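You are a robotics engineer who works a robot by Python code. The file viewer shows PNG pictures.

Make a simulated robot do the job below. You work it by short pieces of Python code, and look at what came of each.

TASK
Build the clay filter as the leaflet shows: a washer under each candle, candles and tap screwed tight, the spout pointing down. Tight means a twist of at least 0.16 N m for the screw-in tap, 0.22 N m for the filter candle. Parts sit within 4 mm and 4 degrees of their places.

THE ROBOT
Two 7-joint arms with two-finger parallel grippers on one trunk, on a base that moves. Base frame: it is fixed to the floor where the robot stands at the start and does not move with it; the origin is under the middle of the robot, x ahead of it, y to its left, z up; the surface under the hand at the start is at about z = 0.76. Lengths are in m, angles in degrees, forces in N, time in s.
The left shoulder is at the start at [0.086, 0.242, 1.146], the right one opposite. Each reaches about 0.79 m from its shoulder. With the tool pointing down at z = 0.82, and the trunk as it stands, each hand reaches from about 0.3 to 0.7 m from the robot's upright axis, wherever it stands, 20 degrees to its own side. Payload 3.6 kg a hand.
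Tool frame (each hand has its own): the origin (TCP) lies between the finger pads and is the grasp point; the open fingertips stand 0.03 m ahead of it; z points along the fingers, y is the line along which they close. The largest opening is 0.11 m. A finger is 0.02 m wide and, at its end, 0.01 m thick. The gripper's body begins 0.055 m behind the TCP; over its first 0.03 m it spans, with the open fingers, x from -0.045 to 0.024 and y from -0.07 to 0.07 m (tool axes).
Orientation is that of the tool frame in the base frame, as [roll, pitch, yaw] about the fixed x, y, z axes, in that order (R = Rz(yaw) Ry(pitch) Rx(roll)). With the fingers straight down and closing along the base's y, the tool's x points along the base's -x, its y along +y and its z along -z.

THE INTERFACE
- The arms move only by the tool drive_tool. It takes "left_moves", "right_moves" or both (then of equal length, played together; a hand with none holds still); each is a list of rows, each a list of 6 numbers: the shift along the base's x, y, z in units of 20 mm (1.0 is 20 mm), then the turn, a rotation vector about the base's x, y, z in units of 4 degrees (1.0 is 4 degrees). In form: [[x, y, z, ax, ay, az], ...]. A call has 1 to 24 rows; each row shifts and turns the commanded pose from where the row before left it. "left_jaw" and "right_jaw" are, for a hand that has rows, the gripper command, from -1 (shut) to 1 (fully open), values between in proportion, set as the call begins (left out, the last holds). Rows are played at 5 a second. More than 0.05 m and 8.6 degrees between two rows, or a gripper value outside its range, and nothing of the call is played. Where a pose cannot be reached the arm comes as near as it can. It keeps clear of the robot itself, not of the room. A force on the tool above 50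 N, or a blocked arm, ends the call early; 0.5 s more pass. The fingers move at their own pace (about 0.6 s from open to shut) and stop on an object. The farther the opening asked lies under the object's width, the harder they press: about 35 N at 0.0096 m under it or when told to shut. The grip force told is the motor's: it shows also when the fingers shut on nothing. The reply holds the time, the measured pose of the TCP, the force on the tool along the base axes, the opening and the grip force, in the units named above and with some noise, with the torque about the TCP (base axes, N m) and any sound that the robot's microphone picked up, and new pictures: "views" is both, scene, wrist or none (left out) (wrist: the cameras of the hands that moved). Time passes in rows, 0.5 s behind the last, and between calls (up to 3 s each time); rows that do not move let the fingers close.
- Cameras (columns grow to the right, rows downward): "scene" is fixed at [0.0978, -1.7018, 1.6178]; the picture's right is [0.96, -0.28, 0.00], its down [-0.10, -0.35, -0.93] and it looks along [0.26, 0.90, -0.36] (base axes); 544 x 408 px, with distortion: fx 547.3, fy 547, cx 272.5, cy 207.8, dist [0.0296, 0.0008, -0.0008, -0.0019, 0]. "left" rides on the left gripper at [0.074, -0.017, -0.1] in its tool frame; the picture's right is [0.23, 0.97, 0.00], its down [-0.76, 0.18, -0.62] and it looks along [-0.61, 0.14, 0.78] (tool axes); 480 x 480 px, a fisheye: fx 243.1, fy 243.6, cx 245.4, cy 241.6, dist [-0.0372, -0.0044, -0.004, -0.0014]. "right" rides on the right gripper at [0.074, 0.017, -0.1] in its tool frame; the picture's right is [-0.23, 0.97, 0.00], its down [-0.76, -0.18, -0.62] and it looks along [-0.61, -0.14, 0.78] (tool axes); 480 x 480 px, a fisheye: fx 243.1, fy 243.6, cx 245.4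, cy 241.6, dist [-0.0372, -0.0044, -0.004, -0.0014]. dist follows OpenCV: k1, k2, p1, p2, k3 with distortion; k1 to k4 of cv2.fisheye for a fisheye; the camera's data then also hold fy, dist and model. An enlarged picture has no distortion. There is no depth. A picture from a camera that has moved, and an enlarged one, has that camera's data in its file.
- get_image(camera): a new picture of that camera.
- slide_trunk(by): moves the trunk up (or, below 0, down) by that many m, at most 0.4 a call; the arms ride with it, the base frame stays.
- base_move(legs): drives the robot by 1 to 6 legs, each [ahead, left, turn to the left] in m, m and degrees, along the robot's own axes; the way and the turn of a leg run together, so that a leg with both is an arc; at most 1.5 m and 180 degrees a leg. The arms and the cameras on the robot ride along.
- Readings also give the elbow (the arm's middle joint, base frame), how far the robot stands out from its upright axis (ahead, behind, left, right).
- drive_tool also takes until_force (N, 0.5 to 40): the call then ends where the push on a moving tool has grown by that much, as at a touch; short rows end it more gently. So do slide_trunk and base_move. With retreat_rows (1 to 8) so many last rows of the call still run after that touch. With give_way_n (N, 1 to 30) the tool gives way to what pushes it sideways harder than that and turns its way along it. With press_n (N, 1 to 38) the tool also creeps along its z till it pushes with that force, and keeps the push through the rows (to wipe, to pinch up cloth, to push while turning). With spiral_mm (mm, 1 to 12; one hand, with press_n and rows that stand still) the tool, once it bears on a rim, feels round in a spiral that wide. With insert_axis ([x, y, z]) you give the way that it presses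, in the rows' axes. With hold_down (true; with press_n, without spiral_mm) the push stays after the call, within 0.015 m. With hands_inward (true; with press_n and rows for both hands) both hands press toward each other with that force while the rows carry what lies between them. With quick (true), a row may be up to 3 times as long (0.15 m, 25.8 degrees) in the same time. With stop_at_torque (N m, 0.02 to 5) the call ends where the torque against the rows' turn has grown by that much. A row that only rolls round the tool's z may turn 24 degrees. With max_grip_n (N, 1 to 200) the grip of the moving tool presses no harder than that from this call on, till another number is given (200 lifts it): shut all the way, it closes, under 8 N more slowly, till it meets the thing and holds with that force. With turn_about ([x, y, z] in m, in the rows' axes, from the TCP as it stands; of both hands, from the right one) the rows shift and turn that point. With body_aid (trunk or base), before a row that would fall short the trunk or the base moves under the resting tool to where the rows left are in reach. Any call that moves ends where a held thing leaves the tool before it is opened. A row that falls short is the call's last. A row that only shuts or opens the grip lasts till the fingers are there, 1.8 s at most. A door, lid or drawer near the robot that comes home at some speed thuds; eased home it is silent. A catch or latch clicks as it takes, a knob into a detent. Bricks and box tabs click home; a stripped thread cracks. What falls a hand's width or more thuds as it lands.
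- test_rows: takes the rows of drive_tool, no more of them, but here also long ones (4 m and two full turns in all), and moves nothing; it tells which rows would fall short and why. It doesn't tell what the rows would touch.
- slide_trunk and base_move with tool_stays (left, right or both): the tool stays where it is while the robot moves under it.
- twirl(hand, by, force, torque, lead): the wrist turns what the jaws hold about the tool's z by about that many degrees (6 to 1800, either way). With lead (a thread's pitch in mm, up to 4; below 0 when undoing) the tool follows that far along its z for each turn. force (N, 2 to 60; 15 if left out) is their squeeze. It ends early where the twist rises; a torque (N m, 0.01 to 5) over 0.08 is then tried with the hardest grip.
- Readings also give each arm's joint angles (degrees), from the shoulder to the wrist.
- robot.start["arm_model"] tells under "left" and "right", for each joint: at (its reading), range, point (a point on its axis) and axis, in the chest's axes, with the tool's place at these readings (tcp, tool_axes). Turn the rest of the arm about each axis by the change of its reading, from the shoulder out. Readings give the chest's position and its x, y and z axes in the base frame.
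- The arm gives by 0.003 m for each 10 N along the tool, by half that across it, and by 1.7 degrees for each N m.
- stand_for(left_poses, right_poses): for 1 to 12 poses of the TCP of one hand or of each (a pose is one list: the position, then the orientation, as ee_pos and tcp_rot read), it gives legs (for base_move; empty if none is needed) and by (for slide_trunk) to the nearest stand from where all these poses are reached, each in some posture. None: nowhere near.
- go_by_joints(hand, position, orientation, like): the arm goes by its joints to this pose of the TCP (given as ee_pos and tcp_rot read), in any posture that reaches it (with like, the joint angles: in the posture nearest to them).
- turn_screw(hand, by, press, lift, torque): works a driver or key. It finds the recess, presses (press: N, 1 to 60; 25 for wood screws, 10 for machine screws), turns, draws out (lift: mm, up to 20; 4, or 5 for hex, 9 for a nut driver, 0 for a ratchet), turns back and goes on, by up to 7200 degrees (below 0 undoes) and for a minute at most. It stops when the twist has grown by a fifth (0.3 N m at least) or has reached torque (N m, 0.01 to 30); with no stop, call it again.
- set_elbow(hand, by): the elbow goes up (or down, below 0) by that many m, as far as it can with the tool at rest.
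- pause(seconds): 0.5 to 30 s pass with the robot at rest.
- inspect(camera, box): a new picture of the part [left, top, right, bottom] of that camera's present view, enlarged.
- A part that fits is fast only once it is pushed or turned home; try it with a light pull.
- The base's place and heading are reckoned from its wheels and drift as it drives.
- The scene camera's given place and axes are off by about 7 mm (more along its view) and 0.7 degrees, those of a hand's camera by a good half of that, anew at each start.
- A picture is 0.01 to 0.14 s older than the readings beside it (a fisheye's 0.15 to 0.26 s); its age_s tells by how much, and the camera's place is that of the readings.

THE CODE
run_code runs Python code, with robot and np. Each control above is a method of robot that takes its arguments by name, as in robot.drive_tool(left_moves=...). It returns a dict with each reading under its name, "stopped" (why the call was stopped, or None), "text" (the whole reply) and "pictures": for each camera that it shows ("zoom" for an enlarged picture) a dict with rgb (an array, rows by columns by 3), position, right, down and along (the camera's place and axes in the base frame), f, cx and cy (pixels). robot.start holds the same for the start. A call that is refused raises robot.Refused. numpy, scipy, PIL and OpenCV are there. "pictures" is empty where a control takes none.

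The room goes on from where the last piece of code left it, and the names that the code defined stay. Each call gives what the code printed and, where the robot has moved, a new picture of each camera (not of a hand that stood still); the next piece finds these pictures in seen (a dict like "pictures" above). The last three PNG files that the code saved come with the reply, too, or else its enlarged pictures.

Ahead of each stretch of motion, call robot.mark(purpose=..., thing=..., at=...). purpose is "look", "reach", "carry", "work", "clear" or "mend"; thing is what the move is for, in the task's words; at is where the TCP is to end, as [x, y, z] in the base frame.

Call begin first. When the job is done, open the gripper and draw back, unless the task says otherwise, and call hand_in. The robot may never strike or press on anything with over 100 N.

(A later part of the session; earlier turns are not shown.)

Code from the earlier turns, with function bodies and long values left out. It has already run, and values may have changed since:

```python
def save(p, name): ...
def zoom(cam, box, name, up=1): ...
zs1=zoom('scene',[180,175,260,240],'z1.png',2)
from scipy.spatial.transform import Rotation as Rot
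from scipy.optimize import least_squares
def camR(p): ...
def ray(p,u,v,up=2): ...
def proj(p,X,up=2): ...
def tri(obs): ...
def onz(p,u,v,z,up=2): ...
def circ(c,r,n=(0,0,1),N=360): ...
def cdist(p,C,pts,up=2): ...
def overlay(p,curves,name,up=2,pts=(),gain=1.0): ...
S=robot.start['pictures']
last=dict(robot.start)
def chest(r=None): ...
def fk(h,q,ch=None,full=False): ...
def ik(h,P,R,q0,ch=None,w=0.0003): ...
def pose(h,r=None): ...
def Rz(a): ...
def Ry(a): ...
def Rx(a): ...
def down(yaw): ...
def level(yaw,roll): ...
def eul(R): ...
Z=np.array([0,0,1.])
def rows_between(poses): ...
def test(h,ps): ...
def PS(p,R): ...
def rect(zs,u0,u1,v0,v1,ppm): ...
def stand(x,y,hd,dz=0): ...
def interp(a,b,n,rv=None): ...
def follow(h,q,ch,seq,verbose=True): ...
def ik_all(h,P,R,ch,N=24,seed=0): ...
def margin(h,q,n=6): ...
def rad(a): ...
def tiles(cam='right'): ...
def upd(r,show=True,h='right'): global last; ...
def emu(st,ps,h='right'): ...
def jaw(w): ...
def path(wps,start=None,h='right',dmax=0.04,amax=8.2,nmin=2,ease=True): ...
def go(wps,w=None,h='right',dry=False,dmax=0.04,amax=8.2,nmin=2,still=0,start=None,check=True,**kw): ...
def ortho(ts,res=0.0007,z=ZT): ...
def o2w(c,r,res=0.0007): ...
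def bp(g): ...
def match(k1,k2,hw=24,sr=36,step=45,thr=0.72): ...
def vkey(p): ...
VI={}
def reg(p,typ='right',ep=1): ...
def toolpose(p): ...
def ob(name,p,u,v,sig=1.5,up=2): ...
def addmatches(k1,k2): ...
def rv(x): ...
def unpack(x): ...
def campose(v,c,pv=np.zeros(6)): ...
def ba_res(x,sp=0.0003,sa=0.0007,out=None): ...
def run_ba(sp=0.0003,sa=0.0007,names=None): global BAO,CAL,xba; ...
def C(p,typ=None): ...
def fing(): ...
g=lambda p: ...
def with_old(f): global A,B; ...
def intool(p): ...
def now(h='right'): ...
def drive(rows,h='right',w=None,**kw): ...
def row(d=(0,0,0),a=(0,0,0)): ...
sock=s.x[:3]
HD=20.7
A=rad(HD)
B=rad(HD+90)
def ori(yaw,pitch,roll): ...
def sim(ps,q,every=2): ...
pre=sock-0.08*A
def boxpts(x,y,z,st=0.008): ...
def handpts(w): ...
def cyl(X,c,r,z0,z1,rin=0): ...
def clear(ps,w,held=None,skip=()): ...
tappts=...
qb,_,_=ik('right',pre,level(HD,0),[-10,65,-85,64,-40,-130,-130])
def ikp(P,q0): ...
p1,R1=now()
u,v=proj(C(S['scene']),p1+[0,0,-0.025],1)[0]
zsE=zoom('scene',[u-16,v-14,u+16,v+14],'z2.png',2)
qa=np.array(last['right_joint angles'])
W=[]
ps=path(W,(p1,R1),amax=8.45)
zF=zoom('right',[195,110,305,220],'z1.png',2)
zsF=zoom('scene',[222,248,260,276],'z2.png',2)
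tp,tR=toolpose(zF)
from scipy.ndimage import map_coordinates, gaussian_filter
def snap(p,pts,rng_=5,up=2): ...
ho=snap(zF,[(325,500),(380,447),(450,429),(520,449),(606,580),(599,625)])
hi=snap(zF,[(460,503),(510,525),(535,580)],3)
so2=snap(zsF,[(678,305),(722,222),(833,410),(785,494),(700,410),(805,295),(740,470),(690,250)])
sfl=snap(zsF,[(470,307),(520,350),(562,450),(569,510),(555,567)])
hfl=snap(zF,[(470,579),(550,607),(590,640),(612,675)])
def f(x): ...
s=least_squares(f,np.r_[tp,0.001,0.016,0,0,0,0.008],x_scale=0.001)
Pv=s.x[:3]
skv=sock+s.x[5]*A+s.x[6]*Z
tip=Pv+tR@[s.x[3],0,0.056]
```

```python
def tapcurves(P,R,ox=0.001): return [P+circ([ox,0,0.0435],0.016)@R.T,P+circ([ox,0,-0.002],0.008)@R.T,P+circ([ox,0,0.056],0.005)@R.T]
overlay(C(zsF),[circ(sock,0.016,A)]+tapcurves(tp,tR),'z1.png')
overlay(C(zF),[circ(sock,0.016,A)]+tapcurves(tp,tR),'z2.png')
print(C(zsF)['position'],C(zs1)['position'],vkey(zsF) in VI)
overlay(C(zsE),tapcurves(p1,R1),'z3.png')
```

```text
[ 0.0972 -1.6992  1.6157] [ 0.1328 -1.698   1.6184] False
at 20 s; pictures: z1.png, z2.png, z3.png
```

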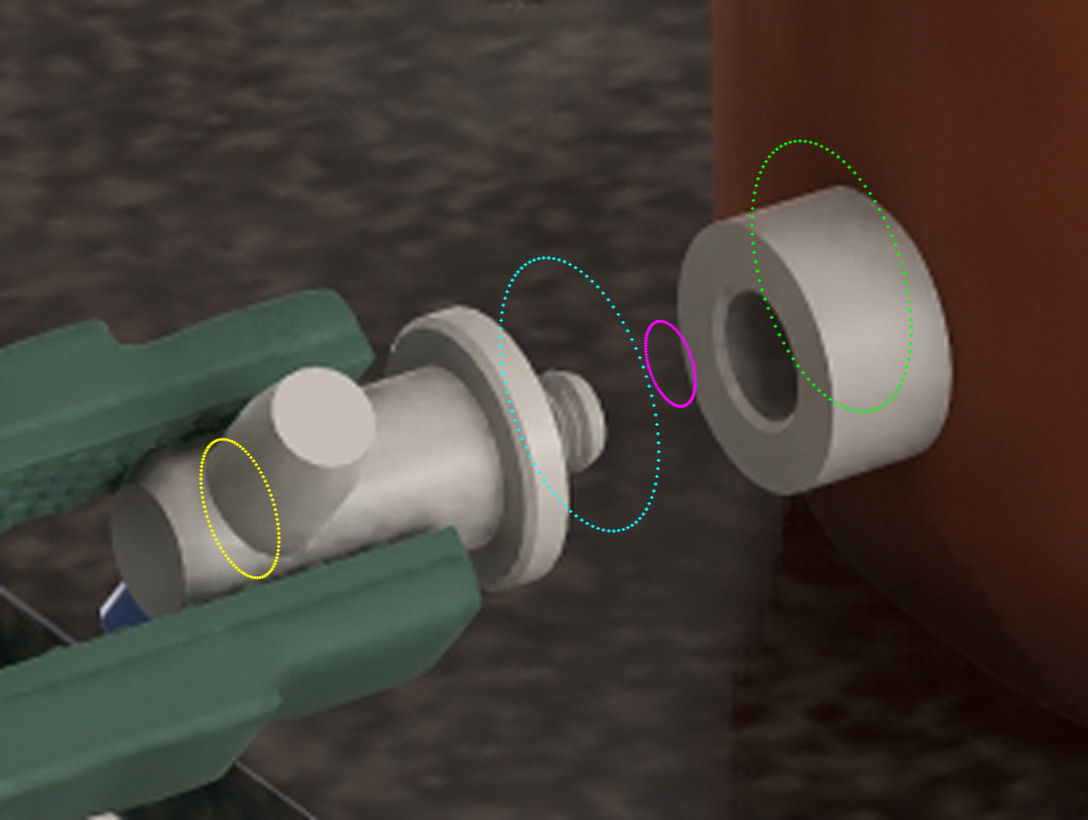

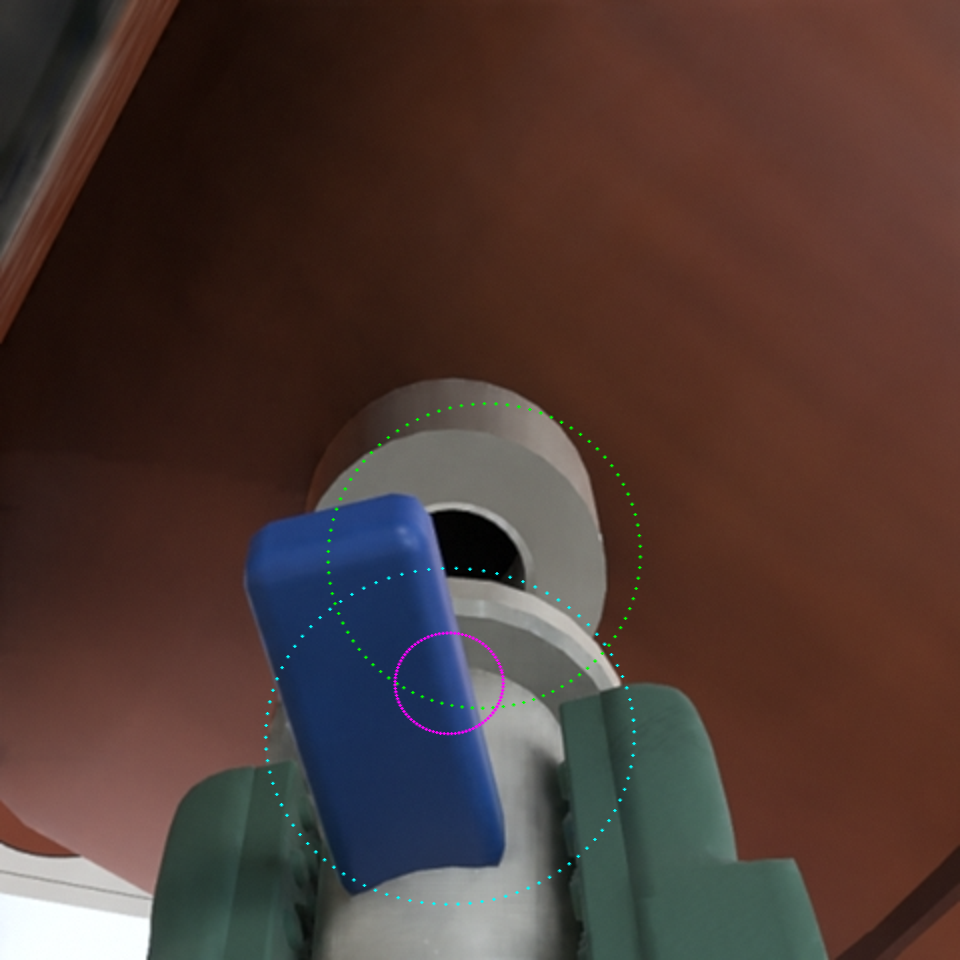

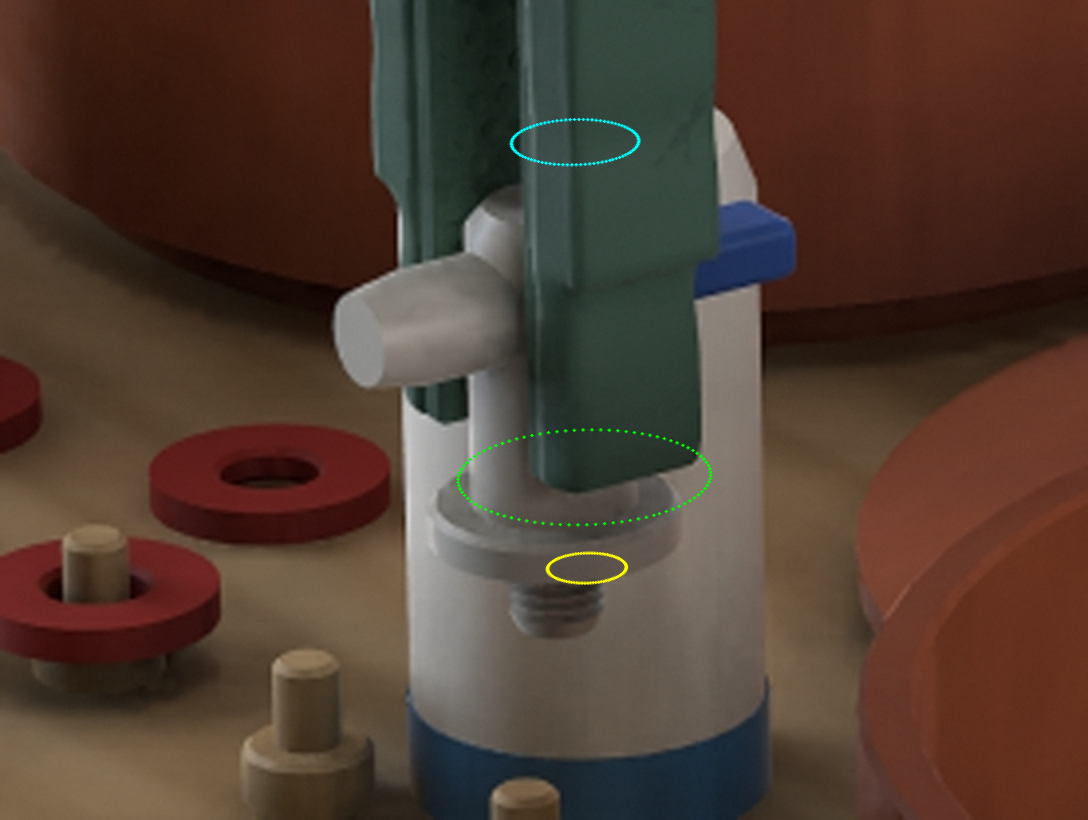

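```python
print(zsF['position'],zsF['right'],zs1['position'],zs1['right'])
def CS(p):
    c=C(zs1); return {**p,**{k:c[k] for k in ('position','right','down','along')}}
def f(x):
    P=x[:3]; sk=sock+x[5]*A+x[6]*Z; ht=intool(zF); loc=lambda X:(X-P)@tR
    fc=np.array([x[3],0,0.0435+x[7]])
    return np.r_[cdist(ht,loc(circ(sk,x[4],A)),ho),cdist(ht,loc(circ(sk,x[8],A)),hi),cdist(CS(zsF),circ(sk,x[4],A),so2),
      cdist(CS(zsF),P+circ(fc,0.016)@tR.T,sfl),cdist(ht,circ(fc,0.016),hfl),(proj(CS(zsF),P+tR@[x[3],0,-0.002+x[7]])[0]-[148,550])*0.5,x[7]/0.001,(x[3]-0.001)/0.001]
s=least_squares(f,np.r_[tp,0.001,0.016,0,0,0,0.008],x_scale=0.001); print(s.x,s.fun.round(1))
Pv=s.x[:3]; skv=sock+s.x[5]*A+s.x[6]*Z; tip=Pv+tR@[s.x[3],0,0.056]
print('visual tcp - read',(Pv-tp)*1000,'socket - tip (A,B,Z)',np.stack([A,B,Z])@(skv-tip)*1000, 'tool z',np.stack([A,B,Z])@tR[:,2])
```

```text
[ 0.0978 -1.7019  1.6178] [ 0.9613 -0.2753  0.    ] [ 0.0978 -1.7018  1.6178] [ 0.9613 -0.2753  0.    ]
[ 0.4005 -0.1575  0.8096 -0.      0.016   0.0003 -0.0001  0.0002  0.0088] [ 0.6  0.6  0.1 -0.3  0.5  1.2 -0.6  0.1  0.5 -0.7 -1.8 -0.1 -0.4 -0.5 -0.4 -0.1  0.2  1.2  0.3  0.8 -0.8 -0.7 -1.2  0.7  0.7  1.8 -1.4  1.6  0.2 -1. ]
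visual tcp - read [-0.0187  3.933   1.5157] socket - tip (A,B,Z) [23.623   0.5597 -0.1117] tool z [1.     0.002  0.0051]
at 20 s; pictures: none, as the robot has not moved
```

```python
ABZ=np.stack([A,B,Z])
rows=[row(0.005*A+0.0003*B,0.1*B),row(0.005*A+0.0002*B+0.0001*Z,0.1*B),row(0.005*A),row(0.004*A),row(0.003*A)]+[row(0.001*A)]*13
r=drive(rows,until_force=2.5); print(r['text'])
def tapstate(save_=True):
    zs=robot.inspect(camera='scene',box=[222,248,260,276])['pictures']['zoom']; zh=robot.inspect(camera='right',box=[185,130,325,280])['pictures']['zoom']
    tp,tR=toolpose(zh); print('tcp-sock',ABZ@(tp-sock)*1000,ABZ@(pose('right')[0]-sock)*1000,'z',ABZ@tR[:,2],'roll %.1f'%(np.degrees(np.arctan2(tR[:,0]@B,-tR[2,0]))%360),'F',ABZ@last['right_wrist_force'],'T',ABZ@last['right_torque'])
    if save_:
        overlay(CS(zs),[circ(skv,0.016,A)],'z1.png'); overlay(zh,[],'z2.png')
    return zs,zh
zs_,zh_=tapstate()
```

```text
t 23.4 stopped: stopped in row 16 (right hand): the force on the tool changed by as much as was asked; the commanded pose now lies on the row's line, as far along as the tool got | pos [0.4293, -0.1484, 0.8109] rot [90.2, 48.3, 110.9] F [-1.0, -1.1, -0.8] T [0.02, -0.04, 0.07] w 0.0199 g 35.3 
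   q [8.2, 64.1, -111.8, 62.5, -21.1, -134.4, -82.7] chest [0.0338, 0.2965, 1.2487]
   * right joints allow a turn about the tool's z of [270.0, -110.0]
   * stopped in row 16 (right hand) the force on the tool changed by as much as was asked; the commanded pose now lies on the row's line, as far along as the tool got
t: 23.4
left_ee_pos: [0.1302, 0.738, 1.1242]
left_tcp_rot: [180.0, -0.2, -150.8]
left_wrist_force: [-0.5, 0.5, 0.6]
left_torque: [0.01, -0.03, 0.03]
left_grip_width: 0.1099
left_gripper_force: 0.0
left_joint angles: [-2.8, 134.9, 1.8, 131.1, 140.3, -66.3, 53.4]
left_elbow: [-0.1202, 0.7409, 1.4622]
right_ee_pos: [0.4293, -0.1484, 0.8109]
right_tcp_rot: [90.2, 48.3, 110.9]
right_wrist_force: [-1.0, -1.1, -0.8]
right_torque: [0.02, -0.04, 0.07]
right_grip_width: 0.0199
right_gripper_force: 35.3
right_joint angles: [8.2, 64.1, -111.8, 62.5, -21.1, -134.4, -82.7]
right_elbow: [0.2975, -0.1395, 1.0869]
right joints allow a turn about the tool's z of: [270.0, -110.0]
trunk travel left (down, up): [-0.362, 0.401]
robot x, y, heading: [0.0037, 0.2776, 28.9]
stands out: [0.393, 0.326, 0.539, 0.632]
chest position: [0.0338, 0.2965, 1.2487]
chest axes: [[0.8692, 0.4847, -0.0977], [-0.487, 0.8734, 0.0003], [0.0855, 0.0473, 0.9952]]
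stopped in row 16 (right hand): the force on the tool changed by as much as was asked; the commanded pose now lies on the row's line, as far along as the tool got
tcp-sock [-49.0175  -1.8851  -0.1751] [-49.1294  -2.329    0.9929] z [ 1.      0.003  -0.0001] roll 41.7 F [-1.3243 -0.6755 -0.8   ] T [ 0.0046 -0.0445  0.07  ]
at 23 s; pictures: scene, right, z1.png, z2.png
```

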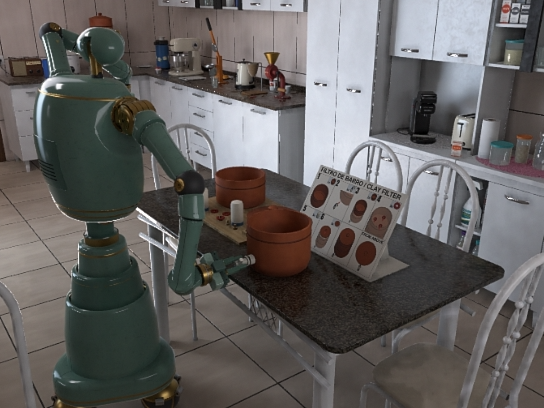

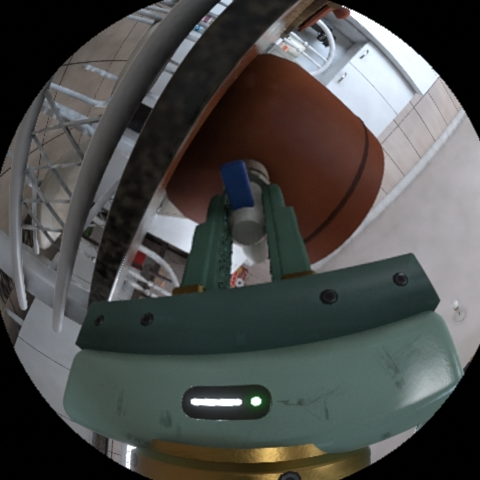

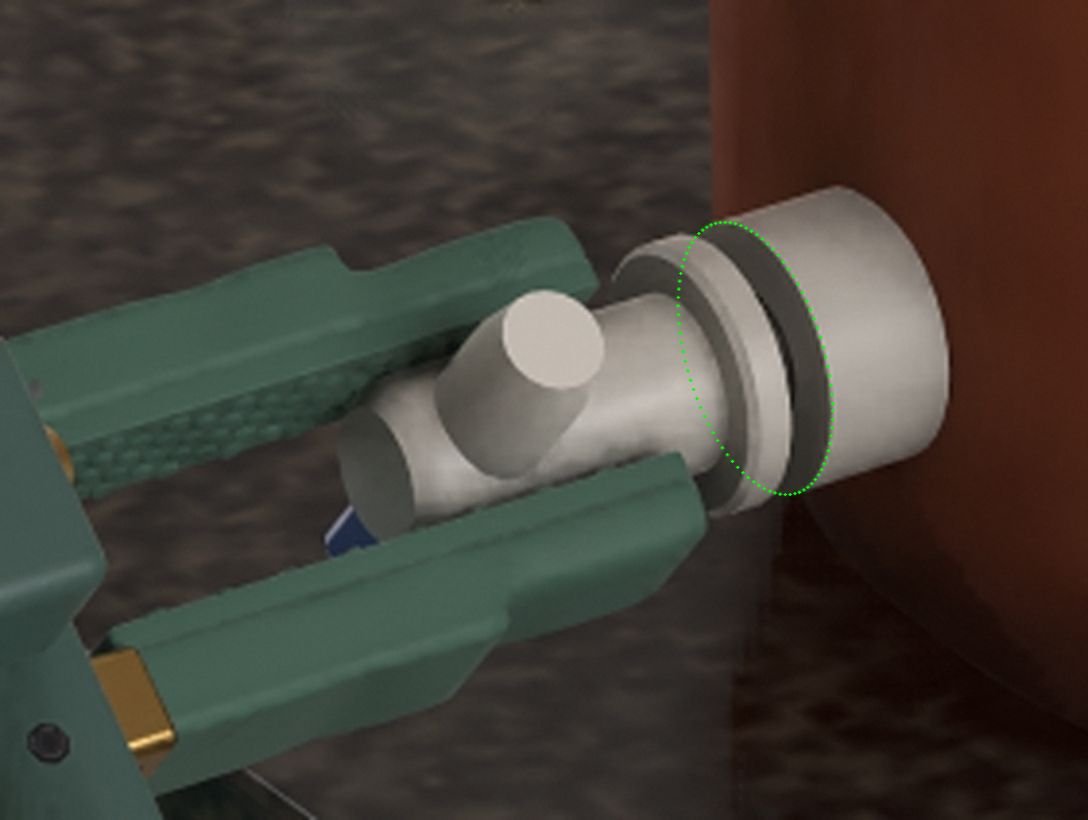

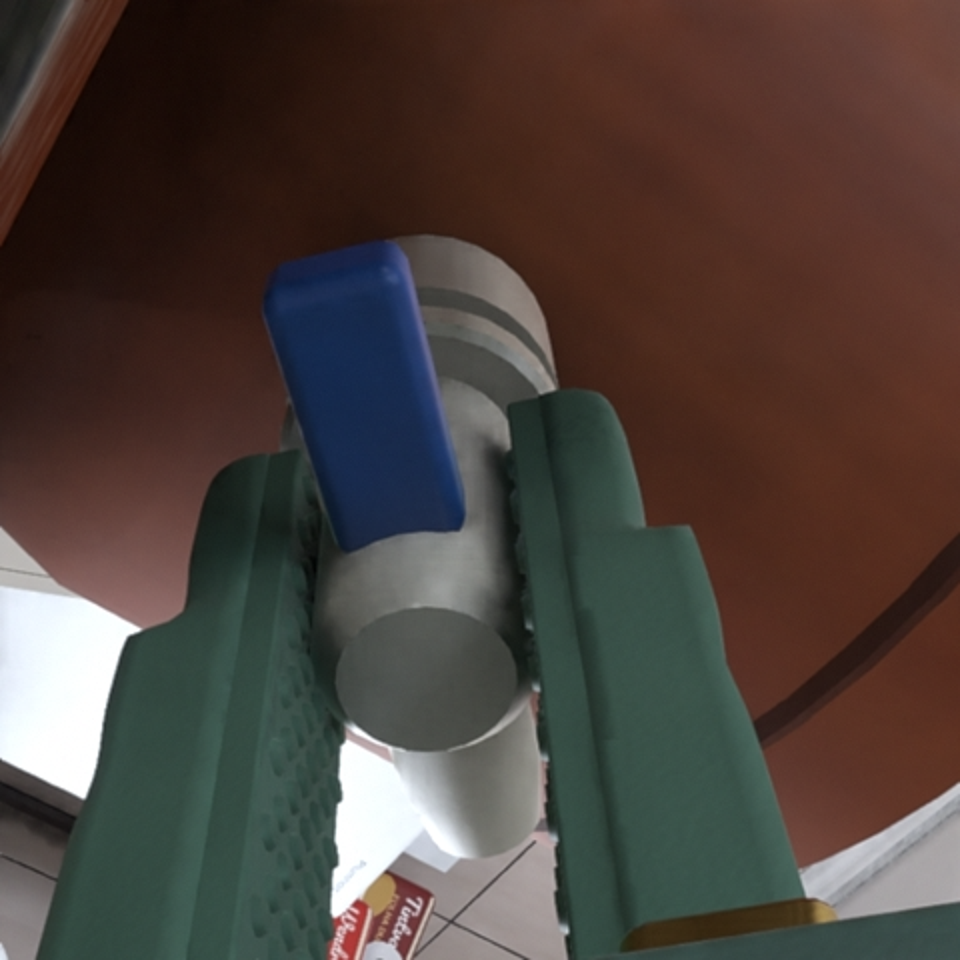

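```python
robot.mark(purpose='work',thing='screw-in tap',at=(sock-0.044*A).tolist())
def screwrows(deg,lead=0.0015,step=22,ax=None):
    ax=A if ax is None else ax
    n=int(np.ceil(abs(deg)/step)); return [row(ax*lead*deg/360/n,ax*deg/n)]*n
r=drive(screwrows(228,0.002),stop_at_torque=0.1)
zs_,zh_=tapstate()
```

```text
t 26.0 stopped: None | pos [0.4297, -0.149, 0.8095] rot [-90.0, 0.0, -69.3] F [-1.4, 1.1, -3.0] T [-0.01, 0.0, 0.04] w 0.0199 g 34.8 
   q [-13.7, 64.8, -75.3, 62.9, -47.8, -117.8, 133.2] chest [0.0338, 0.2966, 1.2486]
   * right joints allow a turn about the tool's z of [40.0, -340.0]
tcp-sock [-49.0246   0.5861   0.364 ] [-48.9673  -3.0317  -0.4071] z [ 1.      0.0031 -0.0002] roll 270.1 F [-0.9208  1.5239 -3.    ] T [-0.0094  0.0035  0.04  ]
at 26 s; pictures: scene, right, z1.png, z2.png
```

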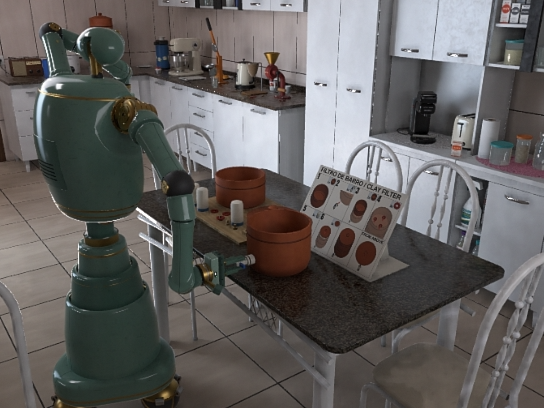

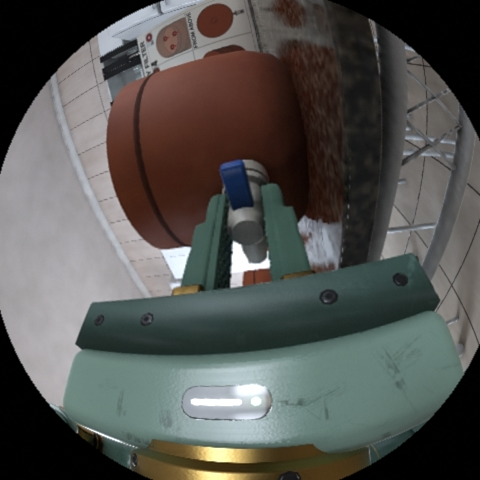

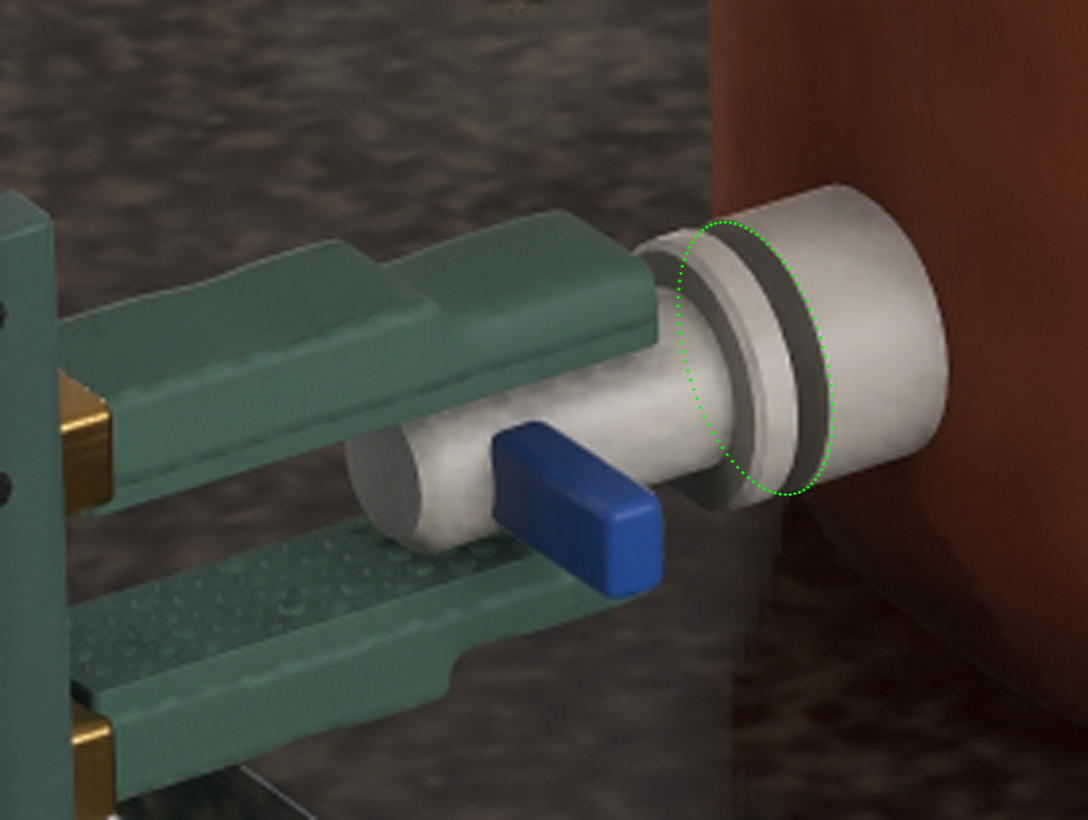

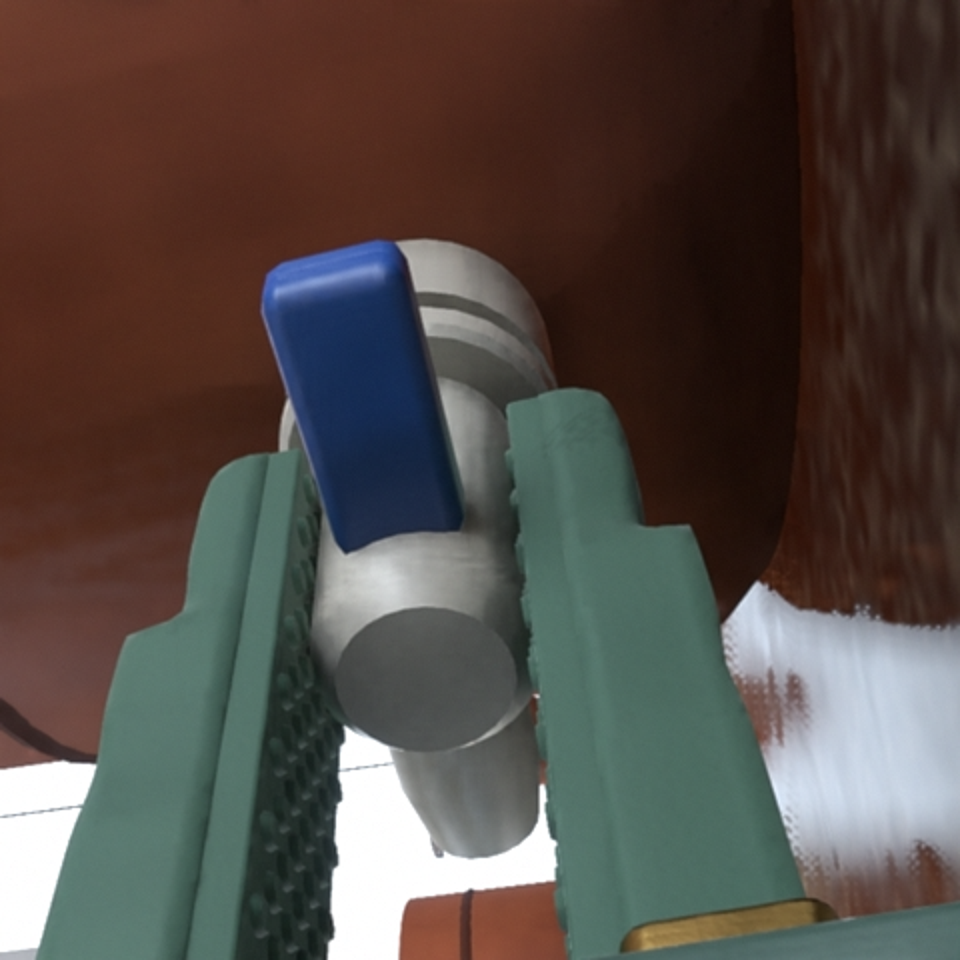

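```python
def regrip(back=180,fix=np.zeros(3)):
    rows=[row(),row(-0.017*A),row(-0.017*A)]+screwrows(-back,0,23)+[row(0.017*A+fix),row(0.017*A)]
    return drive(rows,w=0.034)
r=regrip(180,-0.0003*Z+0.0002*B-0.0002*A)
zs_,zh_=tapstate()
```

```text
t 29.4 stopped: None | pos [0.4289, -0.1479, 0.8114] rot [89.8, -0.1, 111.0] F [0.7, -0.5, -0.2] T [-0.01, 0.03, 0.01] w 0.0338 g 0.0 
   q [4.6, 64.7, -105.5, 62.8, -26.1, -131.8, -36.9] chest [0.0336, 0.2968, 1.2487]
   * right joints allow a turn about the tool's z of [220.0, -160.0]
tcp-sock [-49.1903  -1.5409   0.1872] [-49.3268  -1.7199   1.4929] z [1.     0.0061 0.0043] roll 90.1 F [ 0.4781 -0.7152 -0.2   ] T [0.0012 0.0316 0.01  ]
at 29 s; pictures: scene, right, z1.png, z2.png
```

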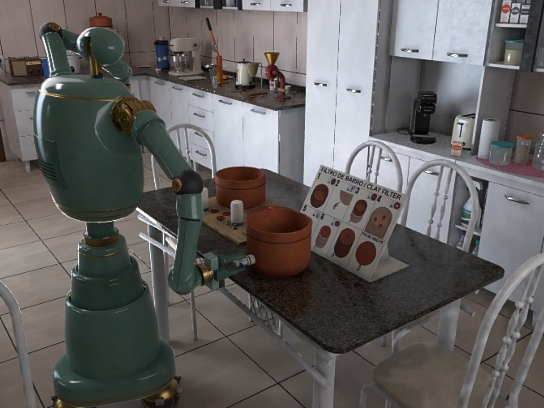

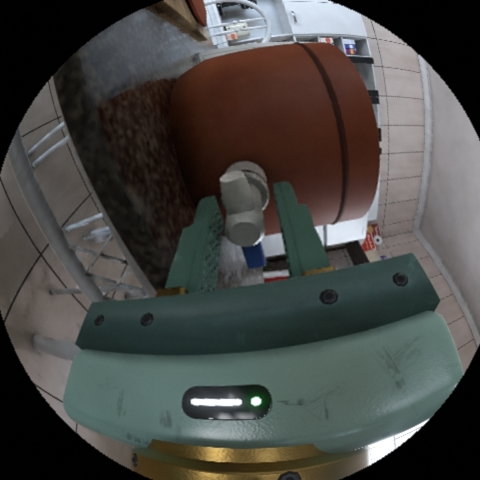

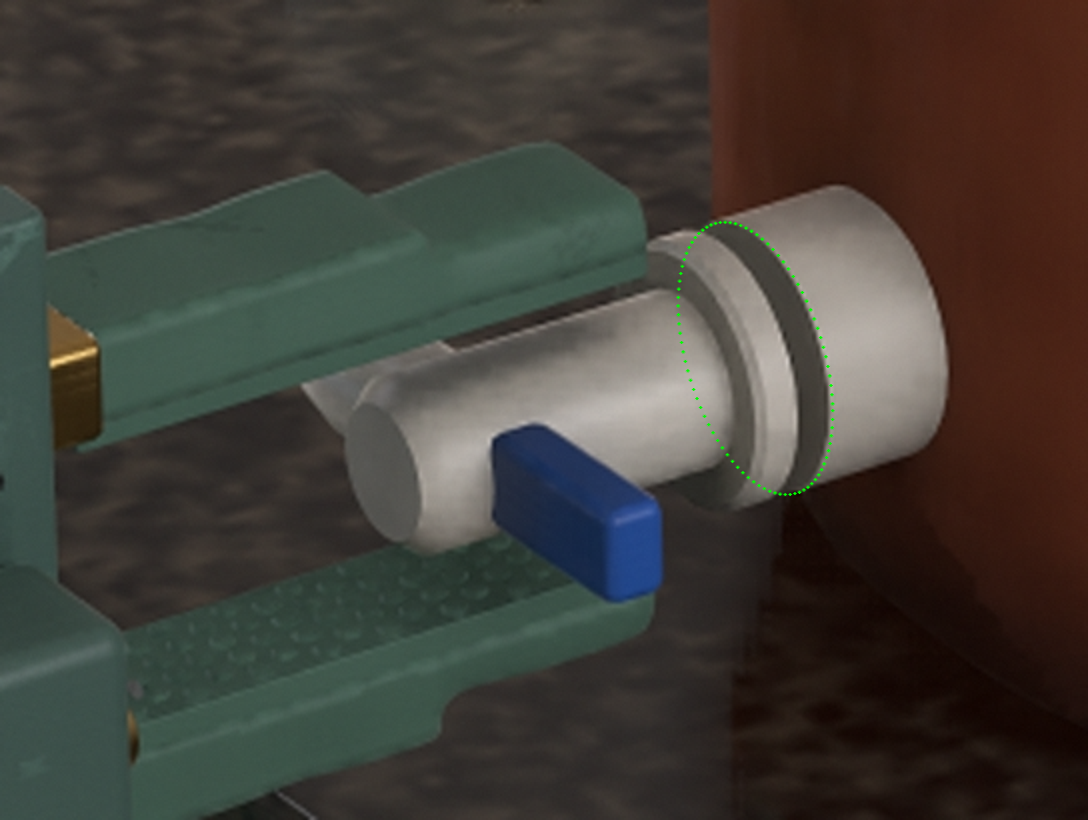

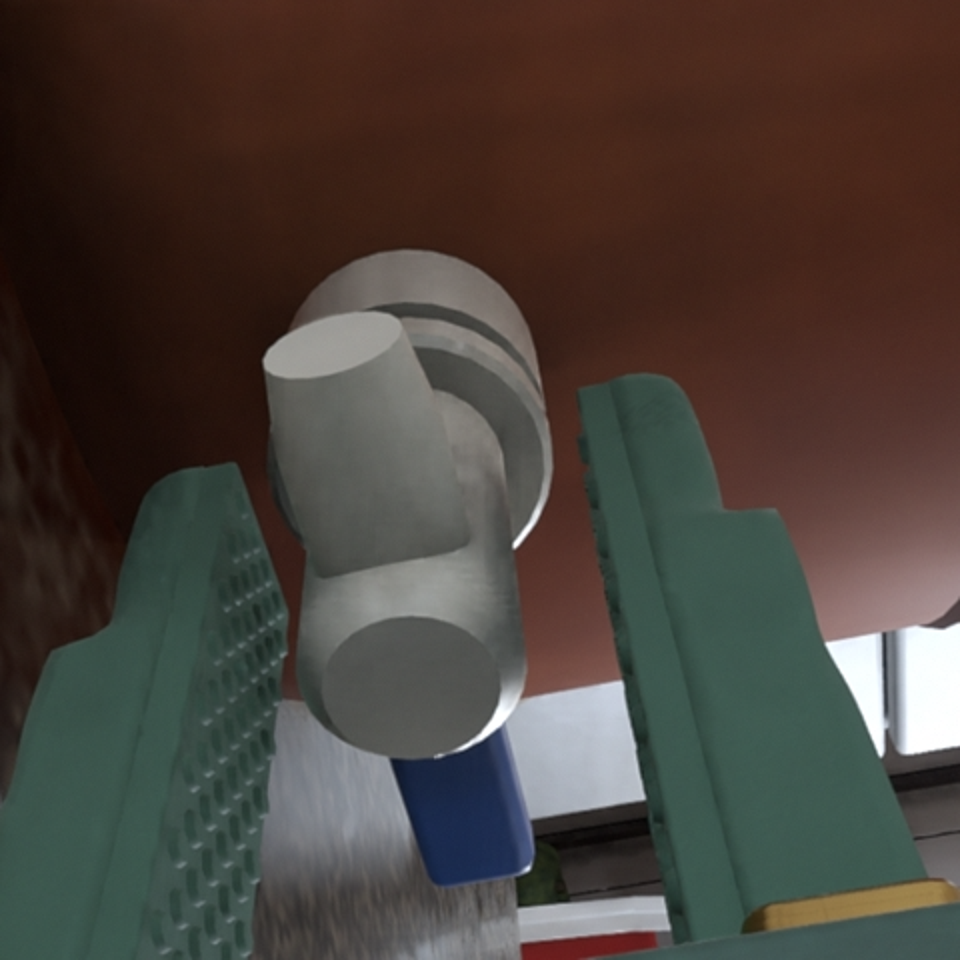

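```python
print(onz(intool(zh_),411,686,-0.002)-onz(intool(zh_),426,679,-0.002))
def stroke(deg=180,fix=np.zeros(3),fa=np.zeros(3),tq=0.1,step=22.5):
    return drive([row(fix,fa),row()]+screwrows(deg,0.0015,step)+[row(),row()],w=0,stop_at_torque=tq)
r=stroke(180,-0.0009*Z,0.1*B-0.2*Z)
zs_,zh_=tapstate()
```

```text
[-0.0004 -0.0014  0.    ]
t 30.4 stopped: stopped in row 3 (right hand): the torque grew by the amount asked; the commanded pose is now the measured one | pos [0.4284, -0.1475, 0.8098] rot [90.1, 0.2, 110.9] F [-0.2, -0.5, 0.1] T [0.05, -0.14, 0.05] w 0.0198 g 34.8 
   q [4.0, 64.8, -104.5, 62.9, -27.0, -130.9, -37.8] chest [0.0339, 0.2965, 1.2486]
   * right joints allow a turn about the tool's z of [220.0, -160.0]
   * stopped in row 3 (right hand) the torque grew by the amount asked; the commanded pose is now the measured one
tcp-sock [-49.4843  -1.5933  -0.2327] [-49.6531  -1.169   -0.1071] z [ 1.      0.0014 -0.0029] roll 90.0 F [-0.3638 -0.397   0.1   ] T [-0.0027 -0.1486  0.05  ]
at 30 s; pictures: scene, right, z1.png, z2.png
```

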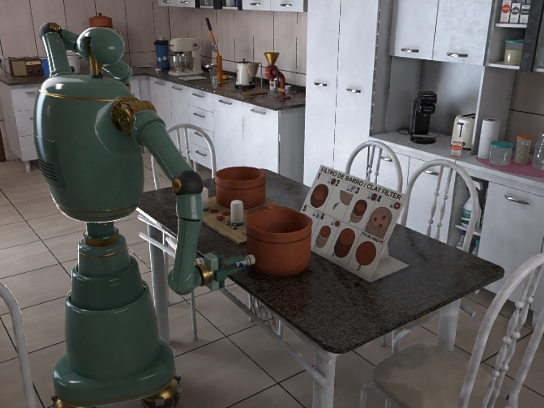

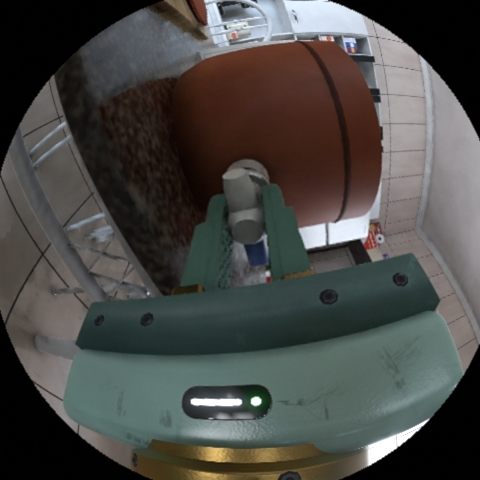

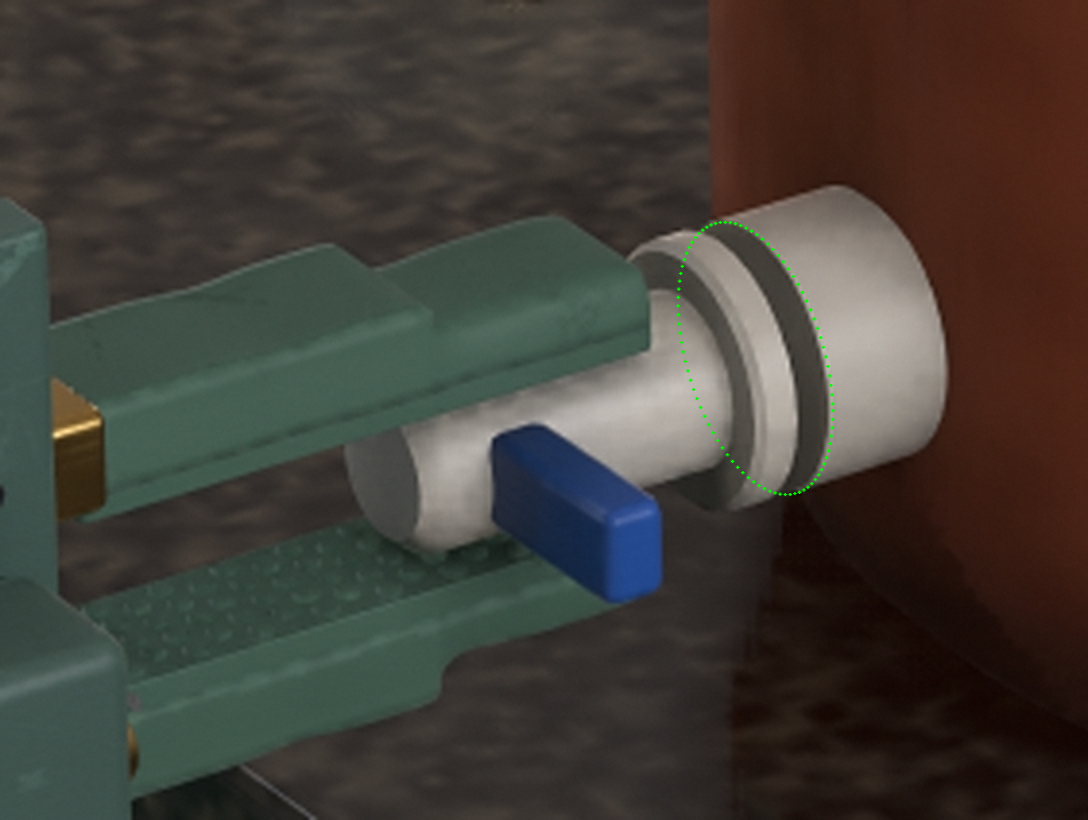

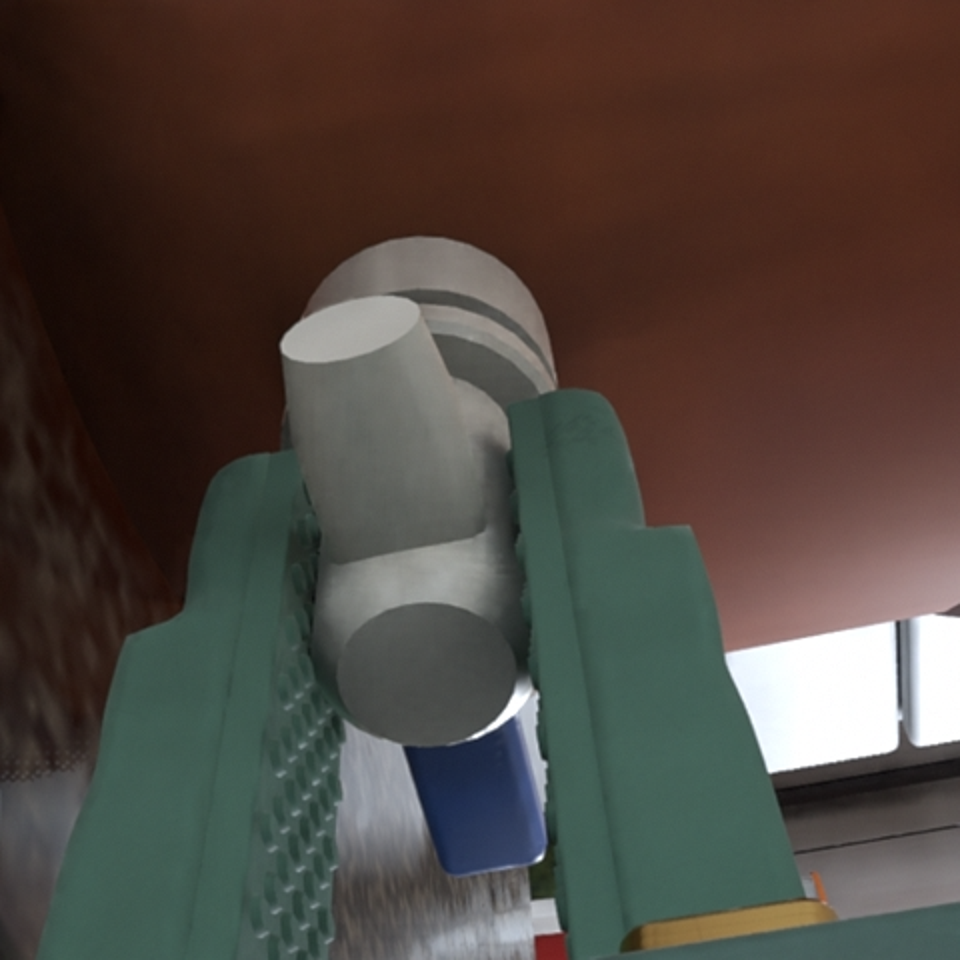

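```python
rows=[list(np.array(r_)+row(a=-0.25*B/8)) for r_ in screwrows(180,0.0015,22.5)]+[row(),row()]
r=drive(rows,stop_at_torque=0.1)
zs_,zh_=tapstate()
```

```text
t 33.1 stopped: None | pos [0.4302, -0.1495, 0.8106] rot [-90.1, 0.0, -69.3] F [0.0, 0.8, -3.0] T [-0.04, 0.14, 0.03] w 0.0198 g 35.3 
   q [-12.2, 65.0, -77.9, 63.0, -46.0, -119.0, 133.9] chest [0.034, 0.2965, 1.2485]
   * left_mean force [0.08, 0.15, -0.11]
   * right_mean force [-0.59, 0.3, -0.17]
   * right joints allow a turn about the tool's z of [40.0, -340.0]
tcp-sock [-49.4467  -0.3949  -0.2221] [-48.6763  -3.6761   0.6929] z [ 1.     0.002 -0.002] roll 270.1 F [ 0.2828  0.7484 -3.    ] T [0.0121 0.1451 0.03  ]
at 33 s; pictures: scene, right, z1.png, z2.png
```

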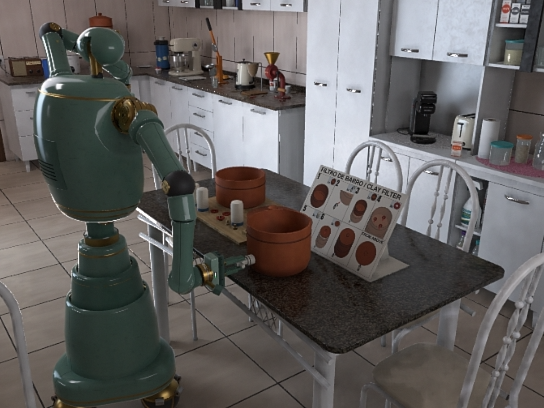

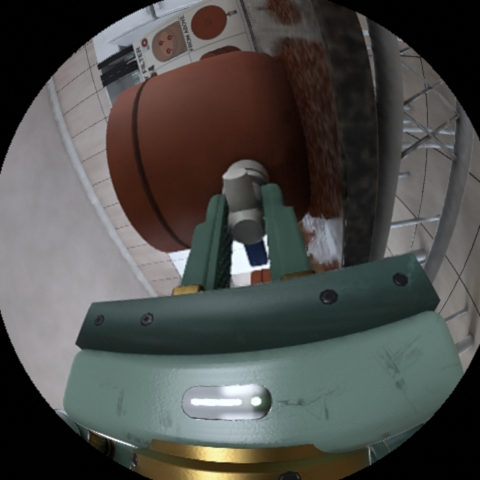

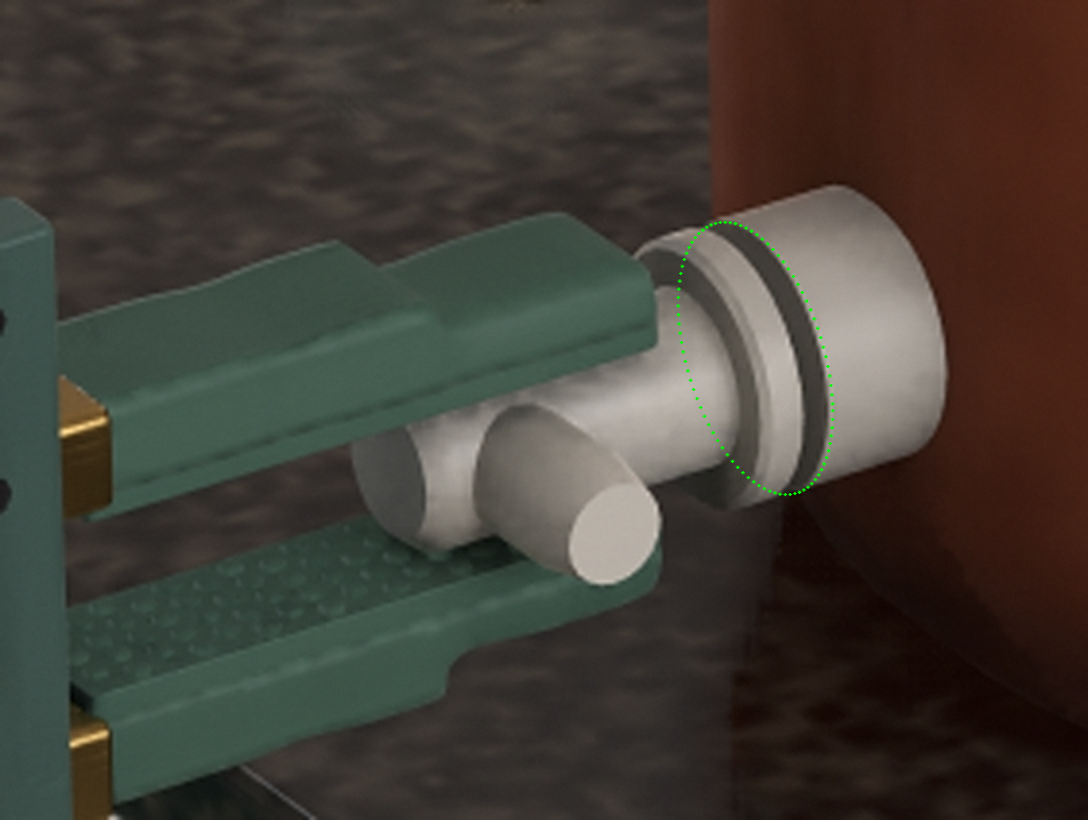

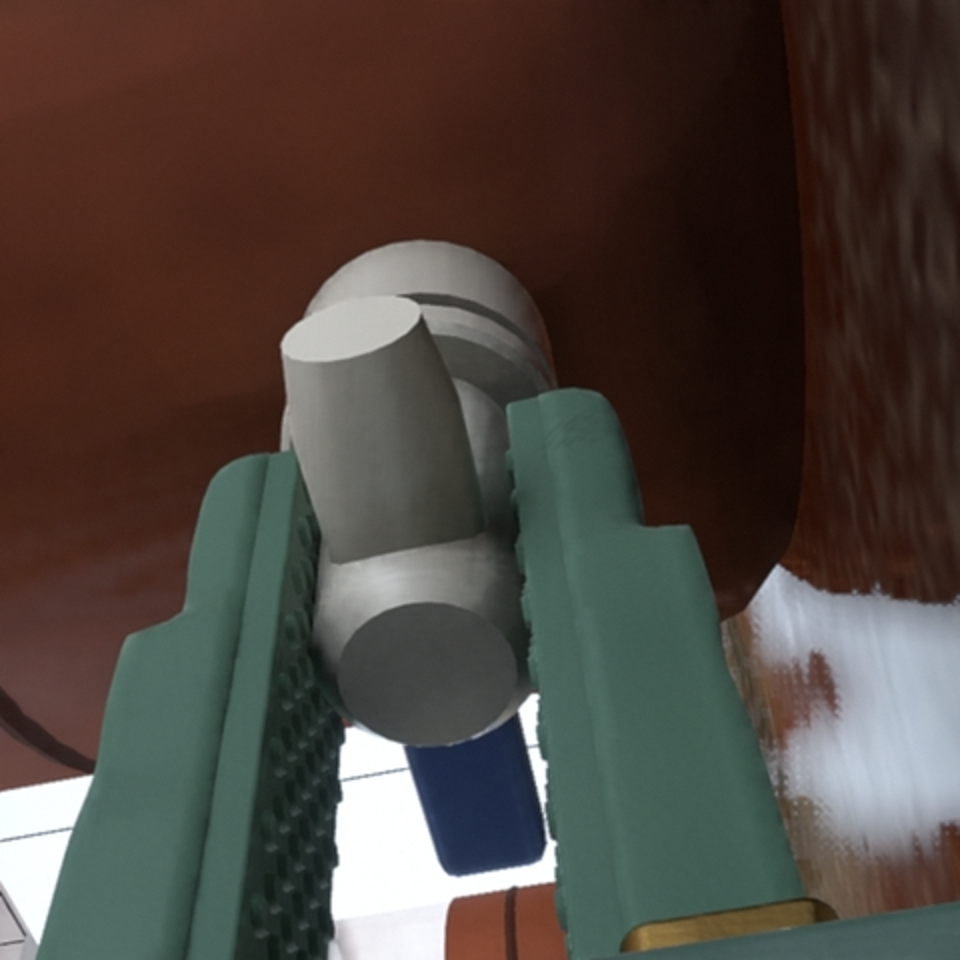

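```python
phi=450
def stroke(deg=180,tq=0.08,step=22.5):
    return drive([row()]+screwrows(deg,0.0015,step),w=0,stop_at_torque=tq)
for i in range(3):
    r=regrip(180,0.0003*A if i==0 else np.zeros(3))
    if r['stopped']: break
    r=stroke(180); zs_,zh_=tapstate()
    if r['stopped'] or np.linalg.norm(r['right_wrist_force'])>7: break
    phi+=180
print(phi)
```

```text
t 37.2 stopped: None | pos [0.4301, -0.1479, 0.8104] rot [90.1, 0.4, 110.7] F [-0.4, 0.6, 0.8] T [-0.03, 0.02, 0.0] w 0.0335 g 0.0 
   q [4.4, 65.0, -104.9, 63.4, -26.9, -130.8, -38.3] chest [0.0338, 0.2968, 1.2484]
   * right joints allow a turn about the tool's z of [220.0, -160.0]
t 40.3 stopped: None | pos [0.4309, -0.1478, 0.81] rot [-90.1, -0.3, -69.1] F [-0.2, 1.1, -3.0] T [-0.02, 0.09, 0.27] w 0.0198 g 35.2 
   q [-10.4, 65.1, -80.5, 62.9, -44.4, -119.9, 134.1] chest [0.0337, 0.2979, 1.2489]
   * right joints allow a turn about the tool's z of [40.0, -340.0]
tcp-sock [-48.1005  -0.7458  -0.4744] [-47.4206  -2.3333   0.0929] z [ 1.      0.0029 -0.0027] roll 269.8 F [ 0.2017  1.0997 -3.    ] T [0.0131 0.0913 0.27  ]
t 44.3 stopped: None | pos [0.4293, -0.1471, 0.8117] rot [90.0, 0.1, 110.7] F [0.2, 0.0, 0.5] T [-0.05, 0.01, 0.02] w 0.0337 g 0.1 
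   q [8.0, 64.4, -111.1, 63.0, -21.8, -133.9, -35.2] chest [0.0333, 0.2984, 1.2491]
   * right joints allow a turn about the tool's z of [220.0, -160.0]
t 47.2 stopped: None | pos [0.4302, -0.1489, 0.8104] rot [-90.1, 0.2, -68.7] F [-4.6, 1.7, -0.1] T [-0.04, 0.1, 0.25] w 0.0197 g 34.9 
   q [-10.0, 65.3, -81.3, 62.6, -44.2, -120.3, 135.2] chest [0.035, 0.2971, 1.2473]
   * right joints allow a turn about the tool's z of [40.0, -340.0]
tcp-sock [-47.9931  -2.2121   0.8476] [-48.4642  -3.1149   0.4929] z [1.     0.0093 0.001 ] roll 270.3 F [-3.7021  3.2162 -0.1   ] T [-0.0021  0.1077  0.25  ]
t 51.3 stopped: None | pos [0.4298, -0.1489, 0.8105] rot [90.0, 0.2, 110.7] F [0.4, -0.6, 0.9] T [0.01, 0.02, 0.02] w 0.0335 g 0.1 
   q [8.2, 64.5, -111.3, 63.2, -21.6, -134.1, -35.0] chest [0.0335, 0.2982, 1.2467]
   * right joints allow a turn about the tool's z of [220.0, -160.0]
t 54.2 stopped: None | pos [0.4303, -0.1497, 0.8087] rot [-90.1, 0.0, -69.2] F [2.1, -3.1, 0.4] T [-0.03, -0.01, 0.25] w 0.0197 g 34.6 
   q [-9.5, 65.3, -82.0, 62.7, -43.4, -120.4, 135.2] chest [0.0347, 0.2975, 1.2477]
   * right joints allow a turn about the tool's z of [40.0, -340.0]
tcp-sock [-48.3447  -2.2881   0.1366] [-48.6534  -3.8986  -1.2071] z [ 1.      0.004  -0.0023] roll 270.1 F [ 0.8687 -3.6422  0.4   ] T [-0.0316  0.0012  0.25  ]
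990
at 54 s; pictures: scene, z1.png, z2.png
```

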